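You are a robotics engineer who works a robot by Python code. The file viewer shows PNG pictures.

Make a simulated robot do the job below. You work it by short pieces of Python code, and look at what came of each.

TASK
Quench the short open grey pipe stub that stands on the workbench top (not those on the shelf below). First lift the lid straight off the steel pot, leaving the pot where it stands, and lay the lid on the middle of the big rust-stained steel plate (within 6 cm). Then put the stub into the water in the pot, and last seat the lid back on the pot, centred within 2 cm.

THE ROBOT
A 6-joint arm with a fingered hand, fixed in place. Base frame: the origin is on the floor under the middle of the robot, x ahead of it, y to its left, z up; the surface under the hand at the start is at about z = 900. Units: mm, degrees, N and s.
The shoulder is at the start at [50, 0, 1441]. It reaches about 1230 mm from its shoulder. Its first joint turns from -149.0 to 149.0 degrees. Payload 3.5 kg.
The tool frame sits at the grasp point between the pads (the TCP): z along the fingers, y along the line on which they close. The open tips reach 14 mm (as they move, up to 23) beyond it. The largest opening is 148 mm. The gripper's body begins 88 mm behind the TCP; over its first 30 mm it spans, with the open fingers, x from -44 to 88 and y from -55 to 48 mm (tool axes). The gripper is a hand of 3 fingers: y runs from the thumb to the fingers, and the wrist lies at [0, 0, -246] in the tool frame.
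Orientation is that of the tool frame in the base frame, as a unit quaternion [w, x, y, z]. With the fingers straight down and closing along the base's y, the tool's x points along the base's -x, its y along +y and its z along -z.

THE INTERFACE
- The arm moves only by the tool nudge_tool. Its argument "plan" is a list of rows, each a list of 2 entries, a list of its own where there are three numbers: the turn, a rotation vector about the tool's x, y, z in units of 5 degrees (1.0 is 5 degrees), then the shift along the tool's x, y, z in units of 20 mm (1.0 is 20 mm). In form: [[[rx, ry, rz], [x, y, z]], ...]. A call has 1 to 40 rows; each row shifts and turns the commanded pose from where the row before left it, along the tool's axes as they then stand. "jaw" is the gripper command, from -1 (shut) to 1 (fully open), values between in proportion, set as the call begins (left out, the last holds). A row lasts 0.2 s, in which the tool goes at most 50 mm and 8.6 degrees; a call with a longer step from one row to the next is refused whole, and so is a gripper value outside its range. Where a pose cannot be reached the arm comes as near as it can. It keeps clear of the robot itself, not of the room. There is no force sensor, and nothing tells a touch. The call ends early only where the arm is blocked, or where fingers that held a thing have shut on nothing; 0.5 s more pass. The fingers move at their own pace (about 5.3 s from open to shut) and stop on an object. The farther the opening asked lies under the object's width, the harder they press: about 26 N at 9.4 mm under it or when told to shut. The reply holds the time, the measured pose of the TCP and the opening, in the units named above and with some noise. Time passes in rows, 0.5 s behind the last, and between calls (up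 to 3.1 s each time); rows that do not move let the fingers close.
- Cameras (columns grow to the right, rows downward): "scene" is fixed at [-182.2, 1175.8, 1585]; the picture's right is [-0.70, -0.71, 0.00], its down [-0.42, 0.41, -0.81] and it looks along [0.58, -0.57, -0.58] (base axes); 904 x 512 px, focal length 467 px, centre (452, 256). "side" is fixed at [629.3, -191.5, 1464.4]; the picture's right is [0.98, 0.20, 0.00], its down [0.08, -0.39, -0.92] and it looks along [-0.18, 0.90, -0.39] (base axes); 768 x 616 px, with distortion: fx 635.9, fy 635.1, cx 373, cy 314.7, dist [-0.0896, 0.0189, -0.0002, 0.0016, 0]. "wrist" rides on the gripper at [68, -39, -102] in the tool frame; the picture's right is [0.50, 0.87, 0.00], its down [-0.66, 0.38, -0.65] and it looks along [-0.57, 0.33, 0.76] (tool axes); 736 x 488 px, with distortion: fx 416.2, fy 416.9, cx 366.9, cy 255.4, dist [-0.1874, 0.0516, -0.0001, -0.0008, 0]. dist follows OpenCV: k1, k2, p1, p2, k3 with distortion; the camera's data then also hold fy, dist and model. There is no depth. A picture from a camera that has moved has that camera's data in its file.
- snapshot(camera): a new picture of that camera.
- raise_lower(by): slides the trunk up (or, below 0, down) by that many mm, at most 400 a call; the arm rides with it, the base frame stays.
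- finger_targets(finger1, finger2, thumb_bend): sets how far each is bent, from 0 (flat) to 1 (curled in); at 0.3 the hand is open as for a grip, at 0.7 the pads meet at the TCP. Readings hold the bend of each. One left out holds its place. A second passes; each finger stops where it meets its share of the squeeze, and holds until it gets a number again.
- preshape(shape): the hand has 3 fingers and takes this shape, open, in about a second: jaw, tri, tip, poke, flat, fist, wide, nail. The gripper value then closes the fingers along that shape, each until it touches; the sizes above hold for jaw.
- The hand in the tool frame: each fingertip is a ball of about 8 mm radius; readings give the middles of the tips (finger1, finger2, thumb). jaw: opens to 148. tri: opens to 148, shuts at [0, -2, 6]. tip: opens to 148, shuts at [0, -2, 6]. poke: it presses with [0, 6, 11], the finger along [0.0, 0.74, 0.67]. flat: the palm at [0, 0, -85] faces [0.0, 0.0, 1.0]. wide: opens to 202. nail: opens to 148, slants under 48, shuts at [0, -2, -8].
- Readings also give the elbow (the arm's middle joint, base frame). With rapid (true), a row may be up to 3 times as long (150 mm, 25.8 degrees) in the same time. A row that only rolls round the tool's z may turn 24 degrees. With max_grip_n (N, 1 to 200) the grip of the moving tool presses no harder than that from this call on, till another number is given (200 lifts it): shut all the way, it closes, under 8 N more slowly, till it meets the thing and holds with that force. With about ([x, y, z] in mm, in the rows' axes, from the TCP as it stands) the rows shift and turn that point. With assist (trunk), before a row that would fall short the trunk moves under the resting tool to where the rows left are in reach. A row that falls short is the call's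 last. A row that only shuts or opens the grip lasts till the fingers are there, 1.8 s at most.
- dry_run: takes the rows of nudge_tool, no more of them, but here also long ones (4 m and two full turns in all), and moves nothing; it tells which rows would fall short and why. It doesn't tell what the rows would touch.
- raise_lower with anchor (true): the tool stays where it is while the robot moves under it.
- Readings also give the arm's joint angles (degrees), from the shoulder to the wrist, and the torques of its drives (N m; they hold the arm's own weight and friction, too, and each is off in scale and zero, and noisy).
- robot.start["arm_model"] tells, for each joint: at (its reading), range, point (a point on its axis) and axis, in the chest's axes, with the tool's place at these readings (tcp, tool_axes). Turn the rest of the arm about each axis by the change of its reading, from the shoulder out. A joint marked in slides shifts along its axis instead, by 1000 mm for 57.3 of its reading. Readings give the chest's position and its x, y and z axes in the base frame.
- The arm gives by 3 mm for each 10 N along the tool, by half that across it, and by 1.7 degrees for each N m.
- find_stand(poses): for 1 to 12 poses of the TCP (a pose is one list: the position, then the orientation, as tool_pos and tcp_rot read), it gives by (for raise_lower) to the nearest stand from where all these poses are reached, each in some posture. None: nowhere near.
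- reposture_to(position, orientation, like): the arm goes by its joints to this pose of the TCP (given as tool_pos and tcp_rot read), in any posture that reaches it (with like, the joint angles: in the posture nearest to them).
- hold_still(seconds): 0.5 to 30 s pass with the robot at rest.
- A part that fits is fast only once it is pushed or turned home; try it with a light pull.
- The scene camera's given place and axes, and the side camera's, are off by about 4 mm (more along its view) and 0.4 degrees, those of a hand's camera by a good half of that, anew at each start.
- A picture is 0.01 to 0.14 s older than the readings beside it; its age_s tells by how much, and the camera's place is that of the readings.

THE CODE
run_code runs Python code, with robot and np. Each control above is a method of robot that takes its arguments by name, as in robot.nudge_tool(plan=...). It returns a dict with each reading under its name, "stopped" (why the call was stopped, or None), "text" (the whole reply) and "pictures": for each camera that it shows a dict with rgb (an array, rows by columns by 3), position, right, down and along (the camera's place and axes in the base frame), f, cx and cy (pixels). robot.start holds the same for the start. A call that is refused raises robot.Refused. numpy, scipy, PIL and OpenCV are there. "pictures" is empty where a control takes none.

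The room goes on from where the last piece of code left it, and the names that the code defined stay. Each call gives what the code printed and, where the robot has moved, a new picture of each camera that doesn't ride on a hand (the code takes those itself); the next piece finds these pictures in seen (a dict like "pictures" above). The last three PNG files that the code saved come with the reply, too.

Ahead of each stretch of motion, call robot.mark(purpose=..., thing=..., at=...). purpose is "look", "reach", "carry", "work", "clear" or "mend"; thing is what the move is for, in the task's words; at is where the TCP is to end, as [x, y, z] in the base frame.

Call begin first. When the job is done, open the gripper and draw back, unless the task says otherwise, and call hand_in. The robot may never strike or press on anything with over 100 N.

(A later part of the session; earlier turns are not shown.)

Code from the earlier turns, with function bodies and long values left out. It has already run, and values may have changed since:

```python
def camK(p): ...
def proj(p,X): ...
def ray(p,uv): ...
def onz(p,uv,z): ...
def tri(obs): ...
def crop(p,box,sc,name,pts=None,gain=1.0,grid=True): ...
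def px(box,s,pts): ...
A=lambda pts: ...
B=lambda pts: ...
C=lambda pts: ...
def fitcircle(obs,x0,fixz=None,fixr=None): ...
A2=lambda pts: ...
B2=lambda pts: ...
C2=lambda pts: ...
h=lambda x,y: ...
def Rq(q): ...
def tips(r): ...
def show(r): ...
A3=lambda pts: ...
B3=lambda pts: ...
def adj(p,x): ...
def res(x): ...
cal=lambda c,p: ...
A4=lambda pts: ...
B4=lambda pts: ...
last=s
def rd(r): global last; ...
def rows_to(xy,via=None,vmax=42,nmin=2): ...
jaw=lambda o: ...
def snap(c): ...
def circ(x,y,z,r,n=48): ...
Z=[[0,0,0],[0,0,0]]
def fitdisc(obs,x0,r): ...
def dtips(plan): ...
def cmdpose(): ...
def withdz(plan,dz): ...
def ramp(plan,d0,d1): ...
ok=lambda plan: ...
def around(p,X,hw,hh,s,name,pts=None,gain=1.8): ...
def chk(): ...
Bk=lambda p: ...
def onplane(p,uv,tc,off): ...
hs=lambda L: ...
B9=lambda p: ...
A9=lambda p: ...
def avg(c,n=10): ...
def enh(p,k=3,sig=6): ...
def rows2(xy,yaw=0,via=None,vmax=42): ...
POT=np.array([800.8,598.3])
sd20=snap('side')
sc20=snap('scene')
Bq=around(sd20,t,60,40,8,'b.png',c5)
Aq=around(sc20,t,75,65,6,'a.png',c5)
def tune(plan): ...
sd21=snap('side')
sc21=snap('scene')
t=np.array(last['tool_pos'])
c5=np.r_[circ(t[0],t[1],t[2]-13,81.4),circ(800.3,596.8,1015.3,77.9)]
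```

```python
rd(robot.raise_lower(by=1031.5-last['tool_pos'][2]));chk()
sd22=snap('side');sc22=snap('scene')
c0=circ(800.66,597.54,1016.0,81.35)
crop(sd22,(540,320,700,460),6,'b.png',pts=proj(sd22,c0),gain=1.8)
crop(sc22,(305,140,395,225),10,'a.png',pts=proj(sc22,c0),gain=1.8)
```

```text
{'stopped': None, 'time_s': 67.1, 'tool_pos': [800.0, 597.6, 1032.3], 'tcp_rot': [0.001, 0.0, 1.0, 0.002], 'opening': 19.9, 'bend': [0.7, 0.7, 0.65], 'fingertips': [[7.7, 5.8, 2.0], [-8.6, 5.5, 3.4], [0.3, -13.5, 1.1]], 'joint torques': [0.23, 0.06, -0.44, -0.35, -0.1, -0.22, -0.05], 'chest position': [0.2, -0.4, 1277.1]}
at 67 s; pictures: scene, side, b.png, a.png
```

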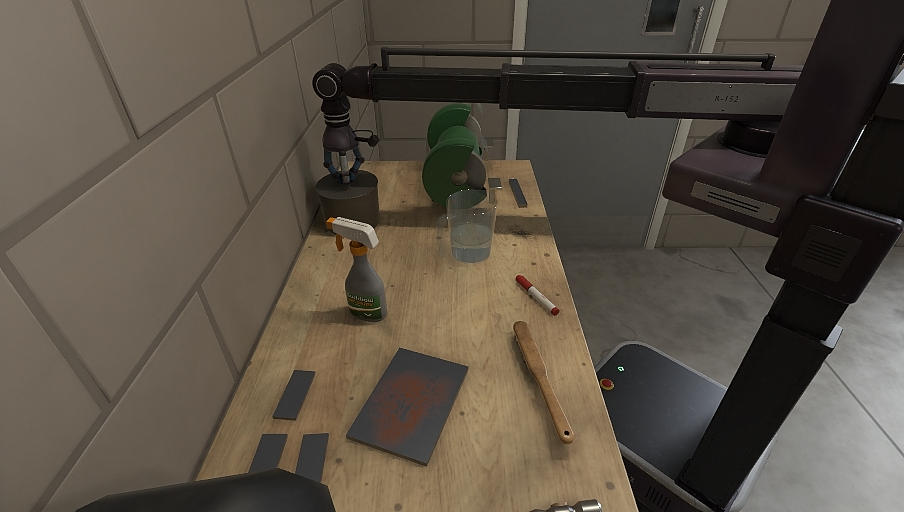

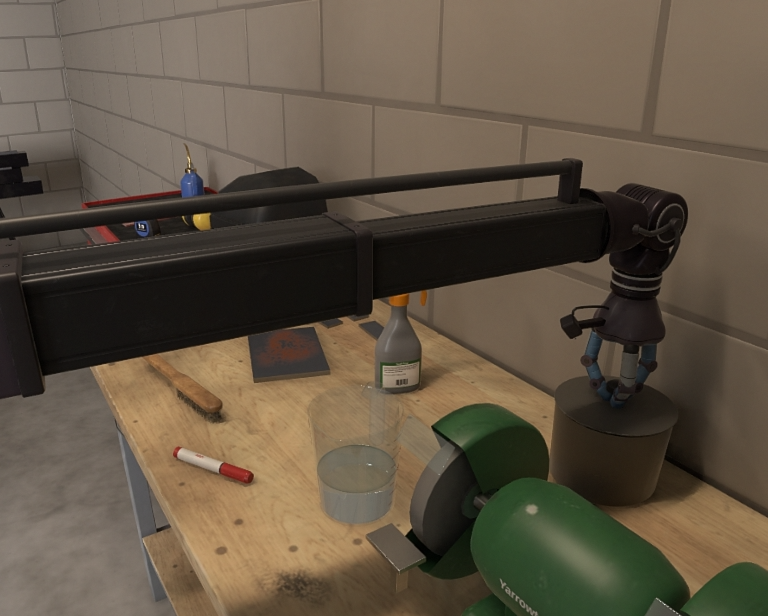

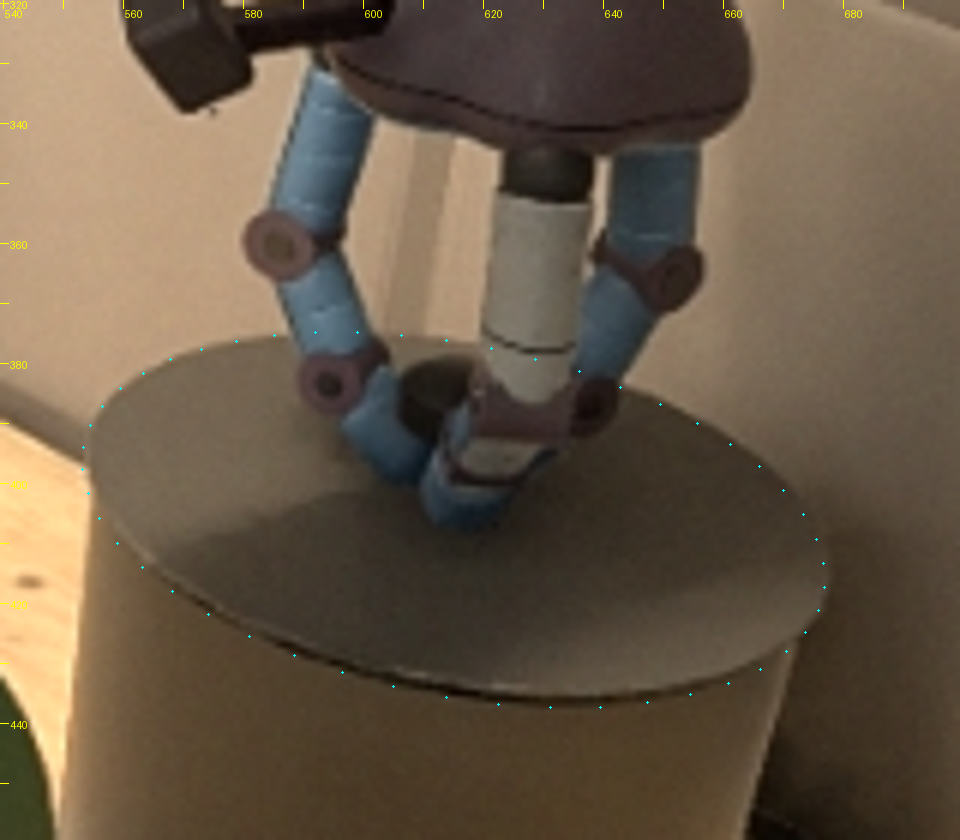

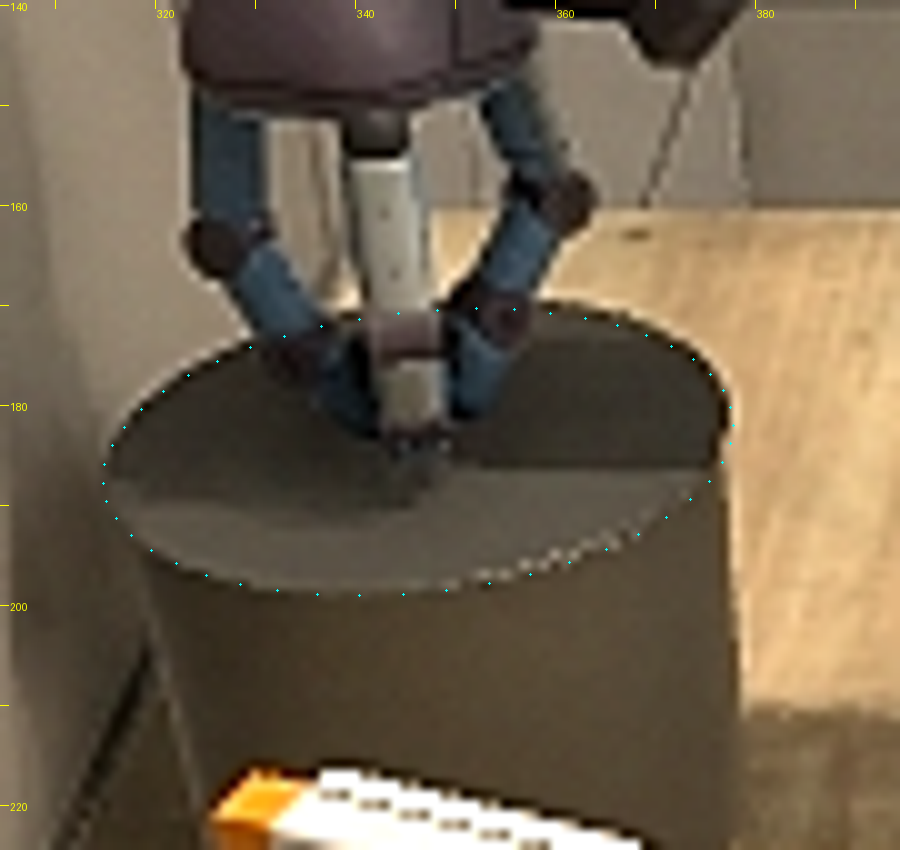

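```python
robot.mark(purpose='clear',thing='lid of the steel pot',at=[800,597.6,1175])
rd(robot.nudge_tool(plan=[Z],jaw=jaw(56)));chk()
assert last['opening']>48
rd(robot.raise_lower(by=1175-last['tool_pos'][2]));chk()
sd23=avg('side',3);sc23=avg('scene',3);w23=snap('wrist')
crop(sc23,(305,160,395,245),10,'a.png',pts=proj(sc23,c0),gain=1.8)
crop(sd23,(540,360,690,515),6,'b.png',pts=proj(sd23,c0),gain=1.8)
crop(w23,(130,0,606,330),3,'c.png',pts=proj(w23,c0),gain=1.8,grid=False)
```

```text
{'stopped': None, 'time_s': 69.1, 'tool_pos': [799.9, 597.1, 1032.6], 'tcp_rot': [0.0, 0.0, 1.0, -0.002], 'opening': 49.8, 'bend': [0.59, 0.59, 0.56], 'fingertips': [[24.5, 14.8, 4.8], [-24.4, 13.7, 5.5], [0.0, -31.8, 4.9]], 'joint torques': [-0.71, 0.06, 0.26, 0.2, 0.06, 0.02, 0.01], 'chest position': [-0.1, -0.7, 1277.1]}
{'stopped': None, 'time_s': 71.1, 'tool_pos': [799.8, 598.0, 1174.8], 'tcp_rot': [0.0, 0.0, 1.0, -0.001], 'opening': 56.4, 'bend': [0.55, 0.55, 0.55], 'fingertips': [[30.6, 18.0, 5.4], [-30.2, 18.1, 6.1], [0.9, -36.3, 6.3]], 'joint torques': [-0.14, 0.06, 0.43, 0.36, -0.02, 0.0, 0.01], 'chest position': [0.7, -0.3, 1419.8]}
at 71 s; pictures: scene, side, a.png, b.png, c.png
```

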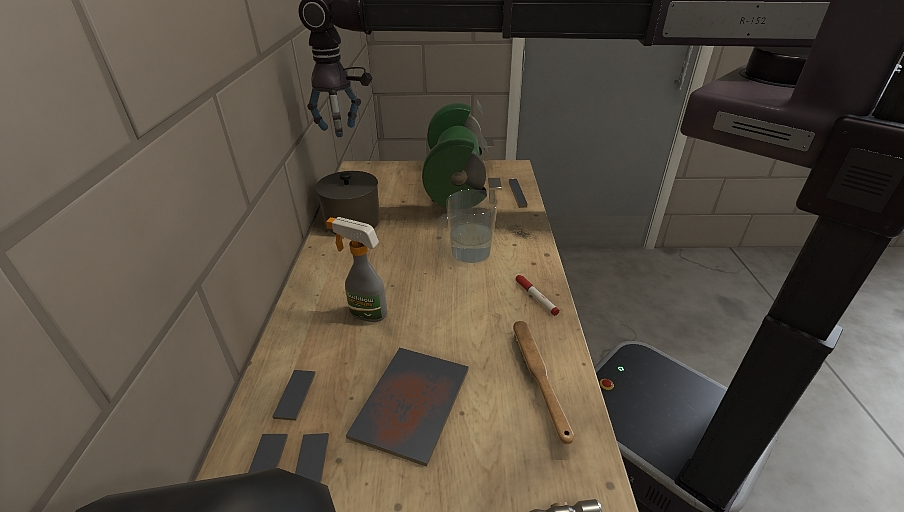

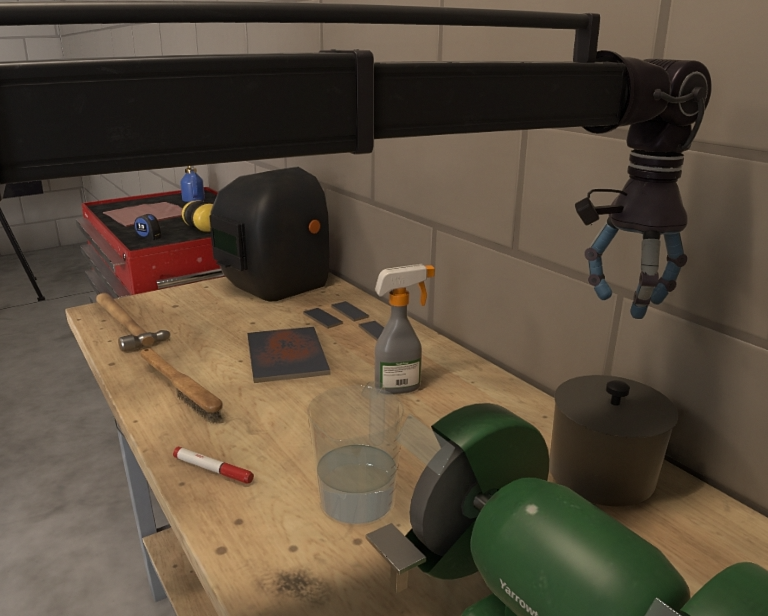

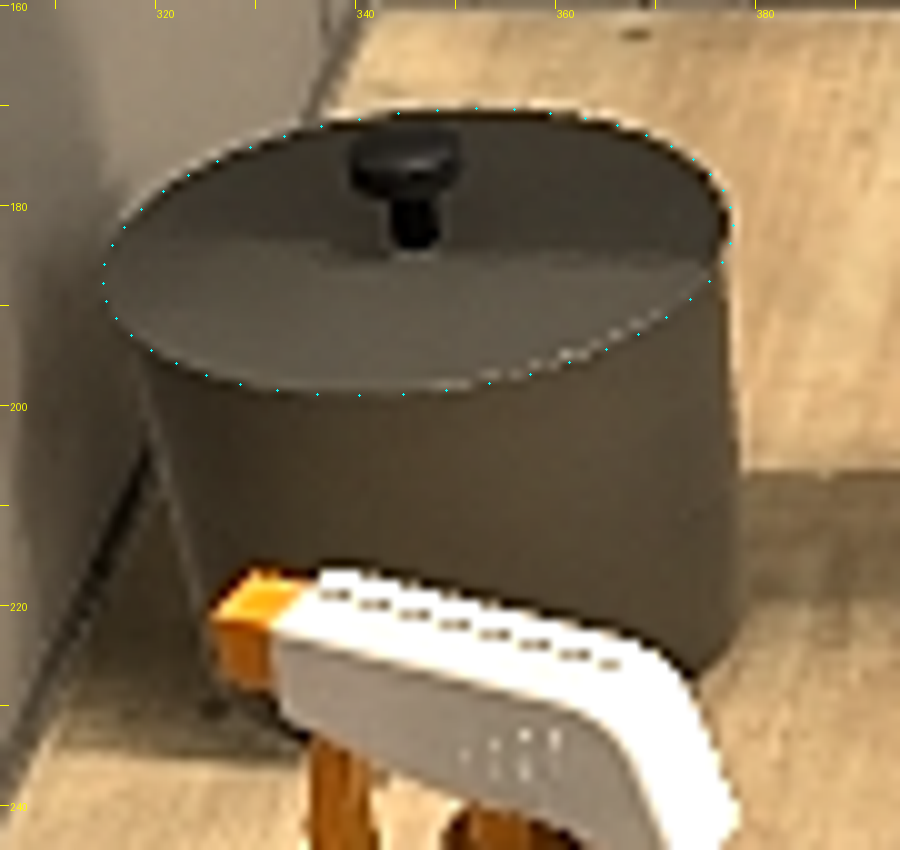

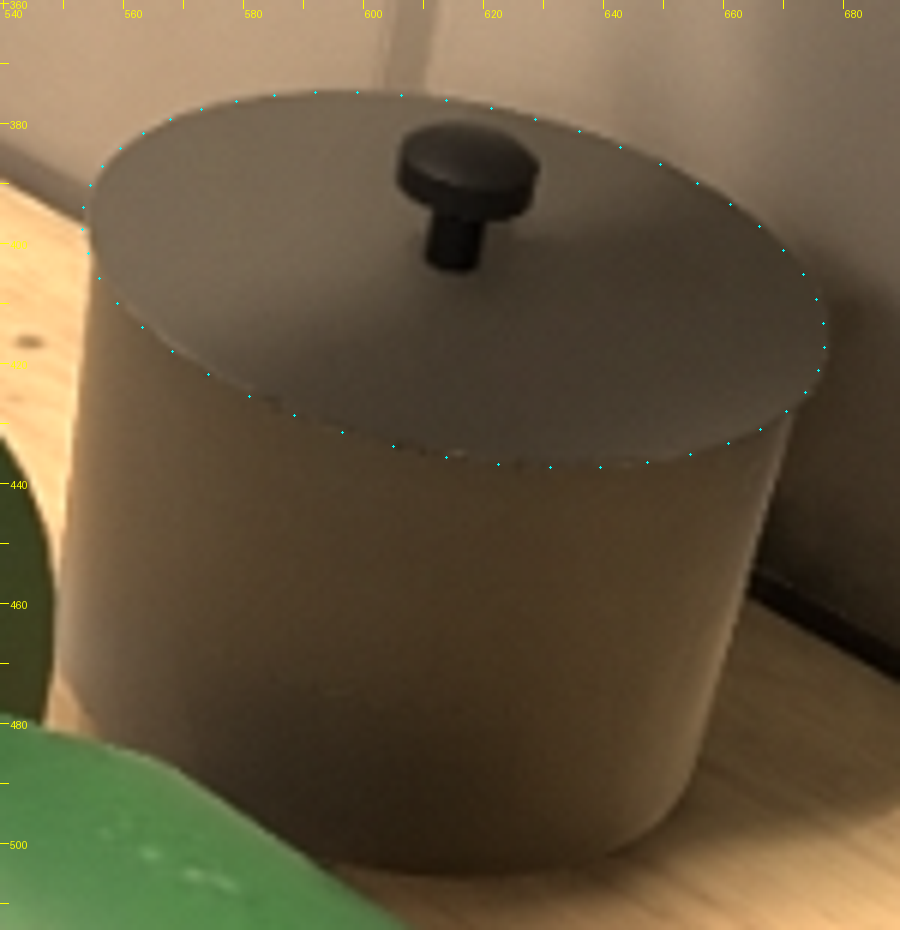

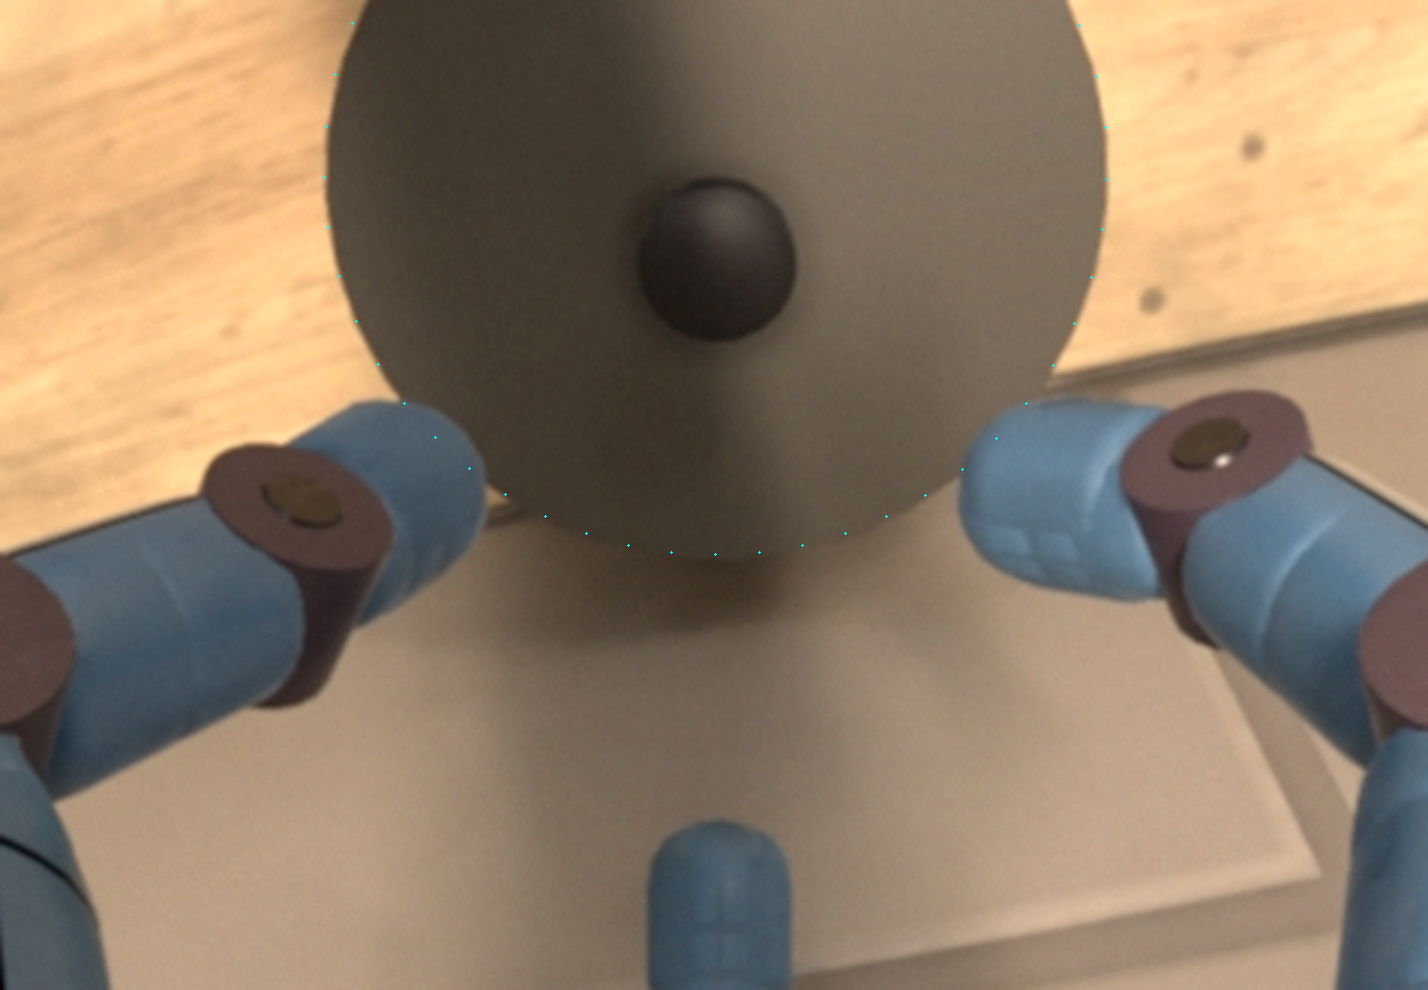

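Request:
hand_in()

```text
Handed in.
```

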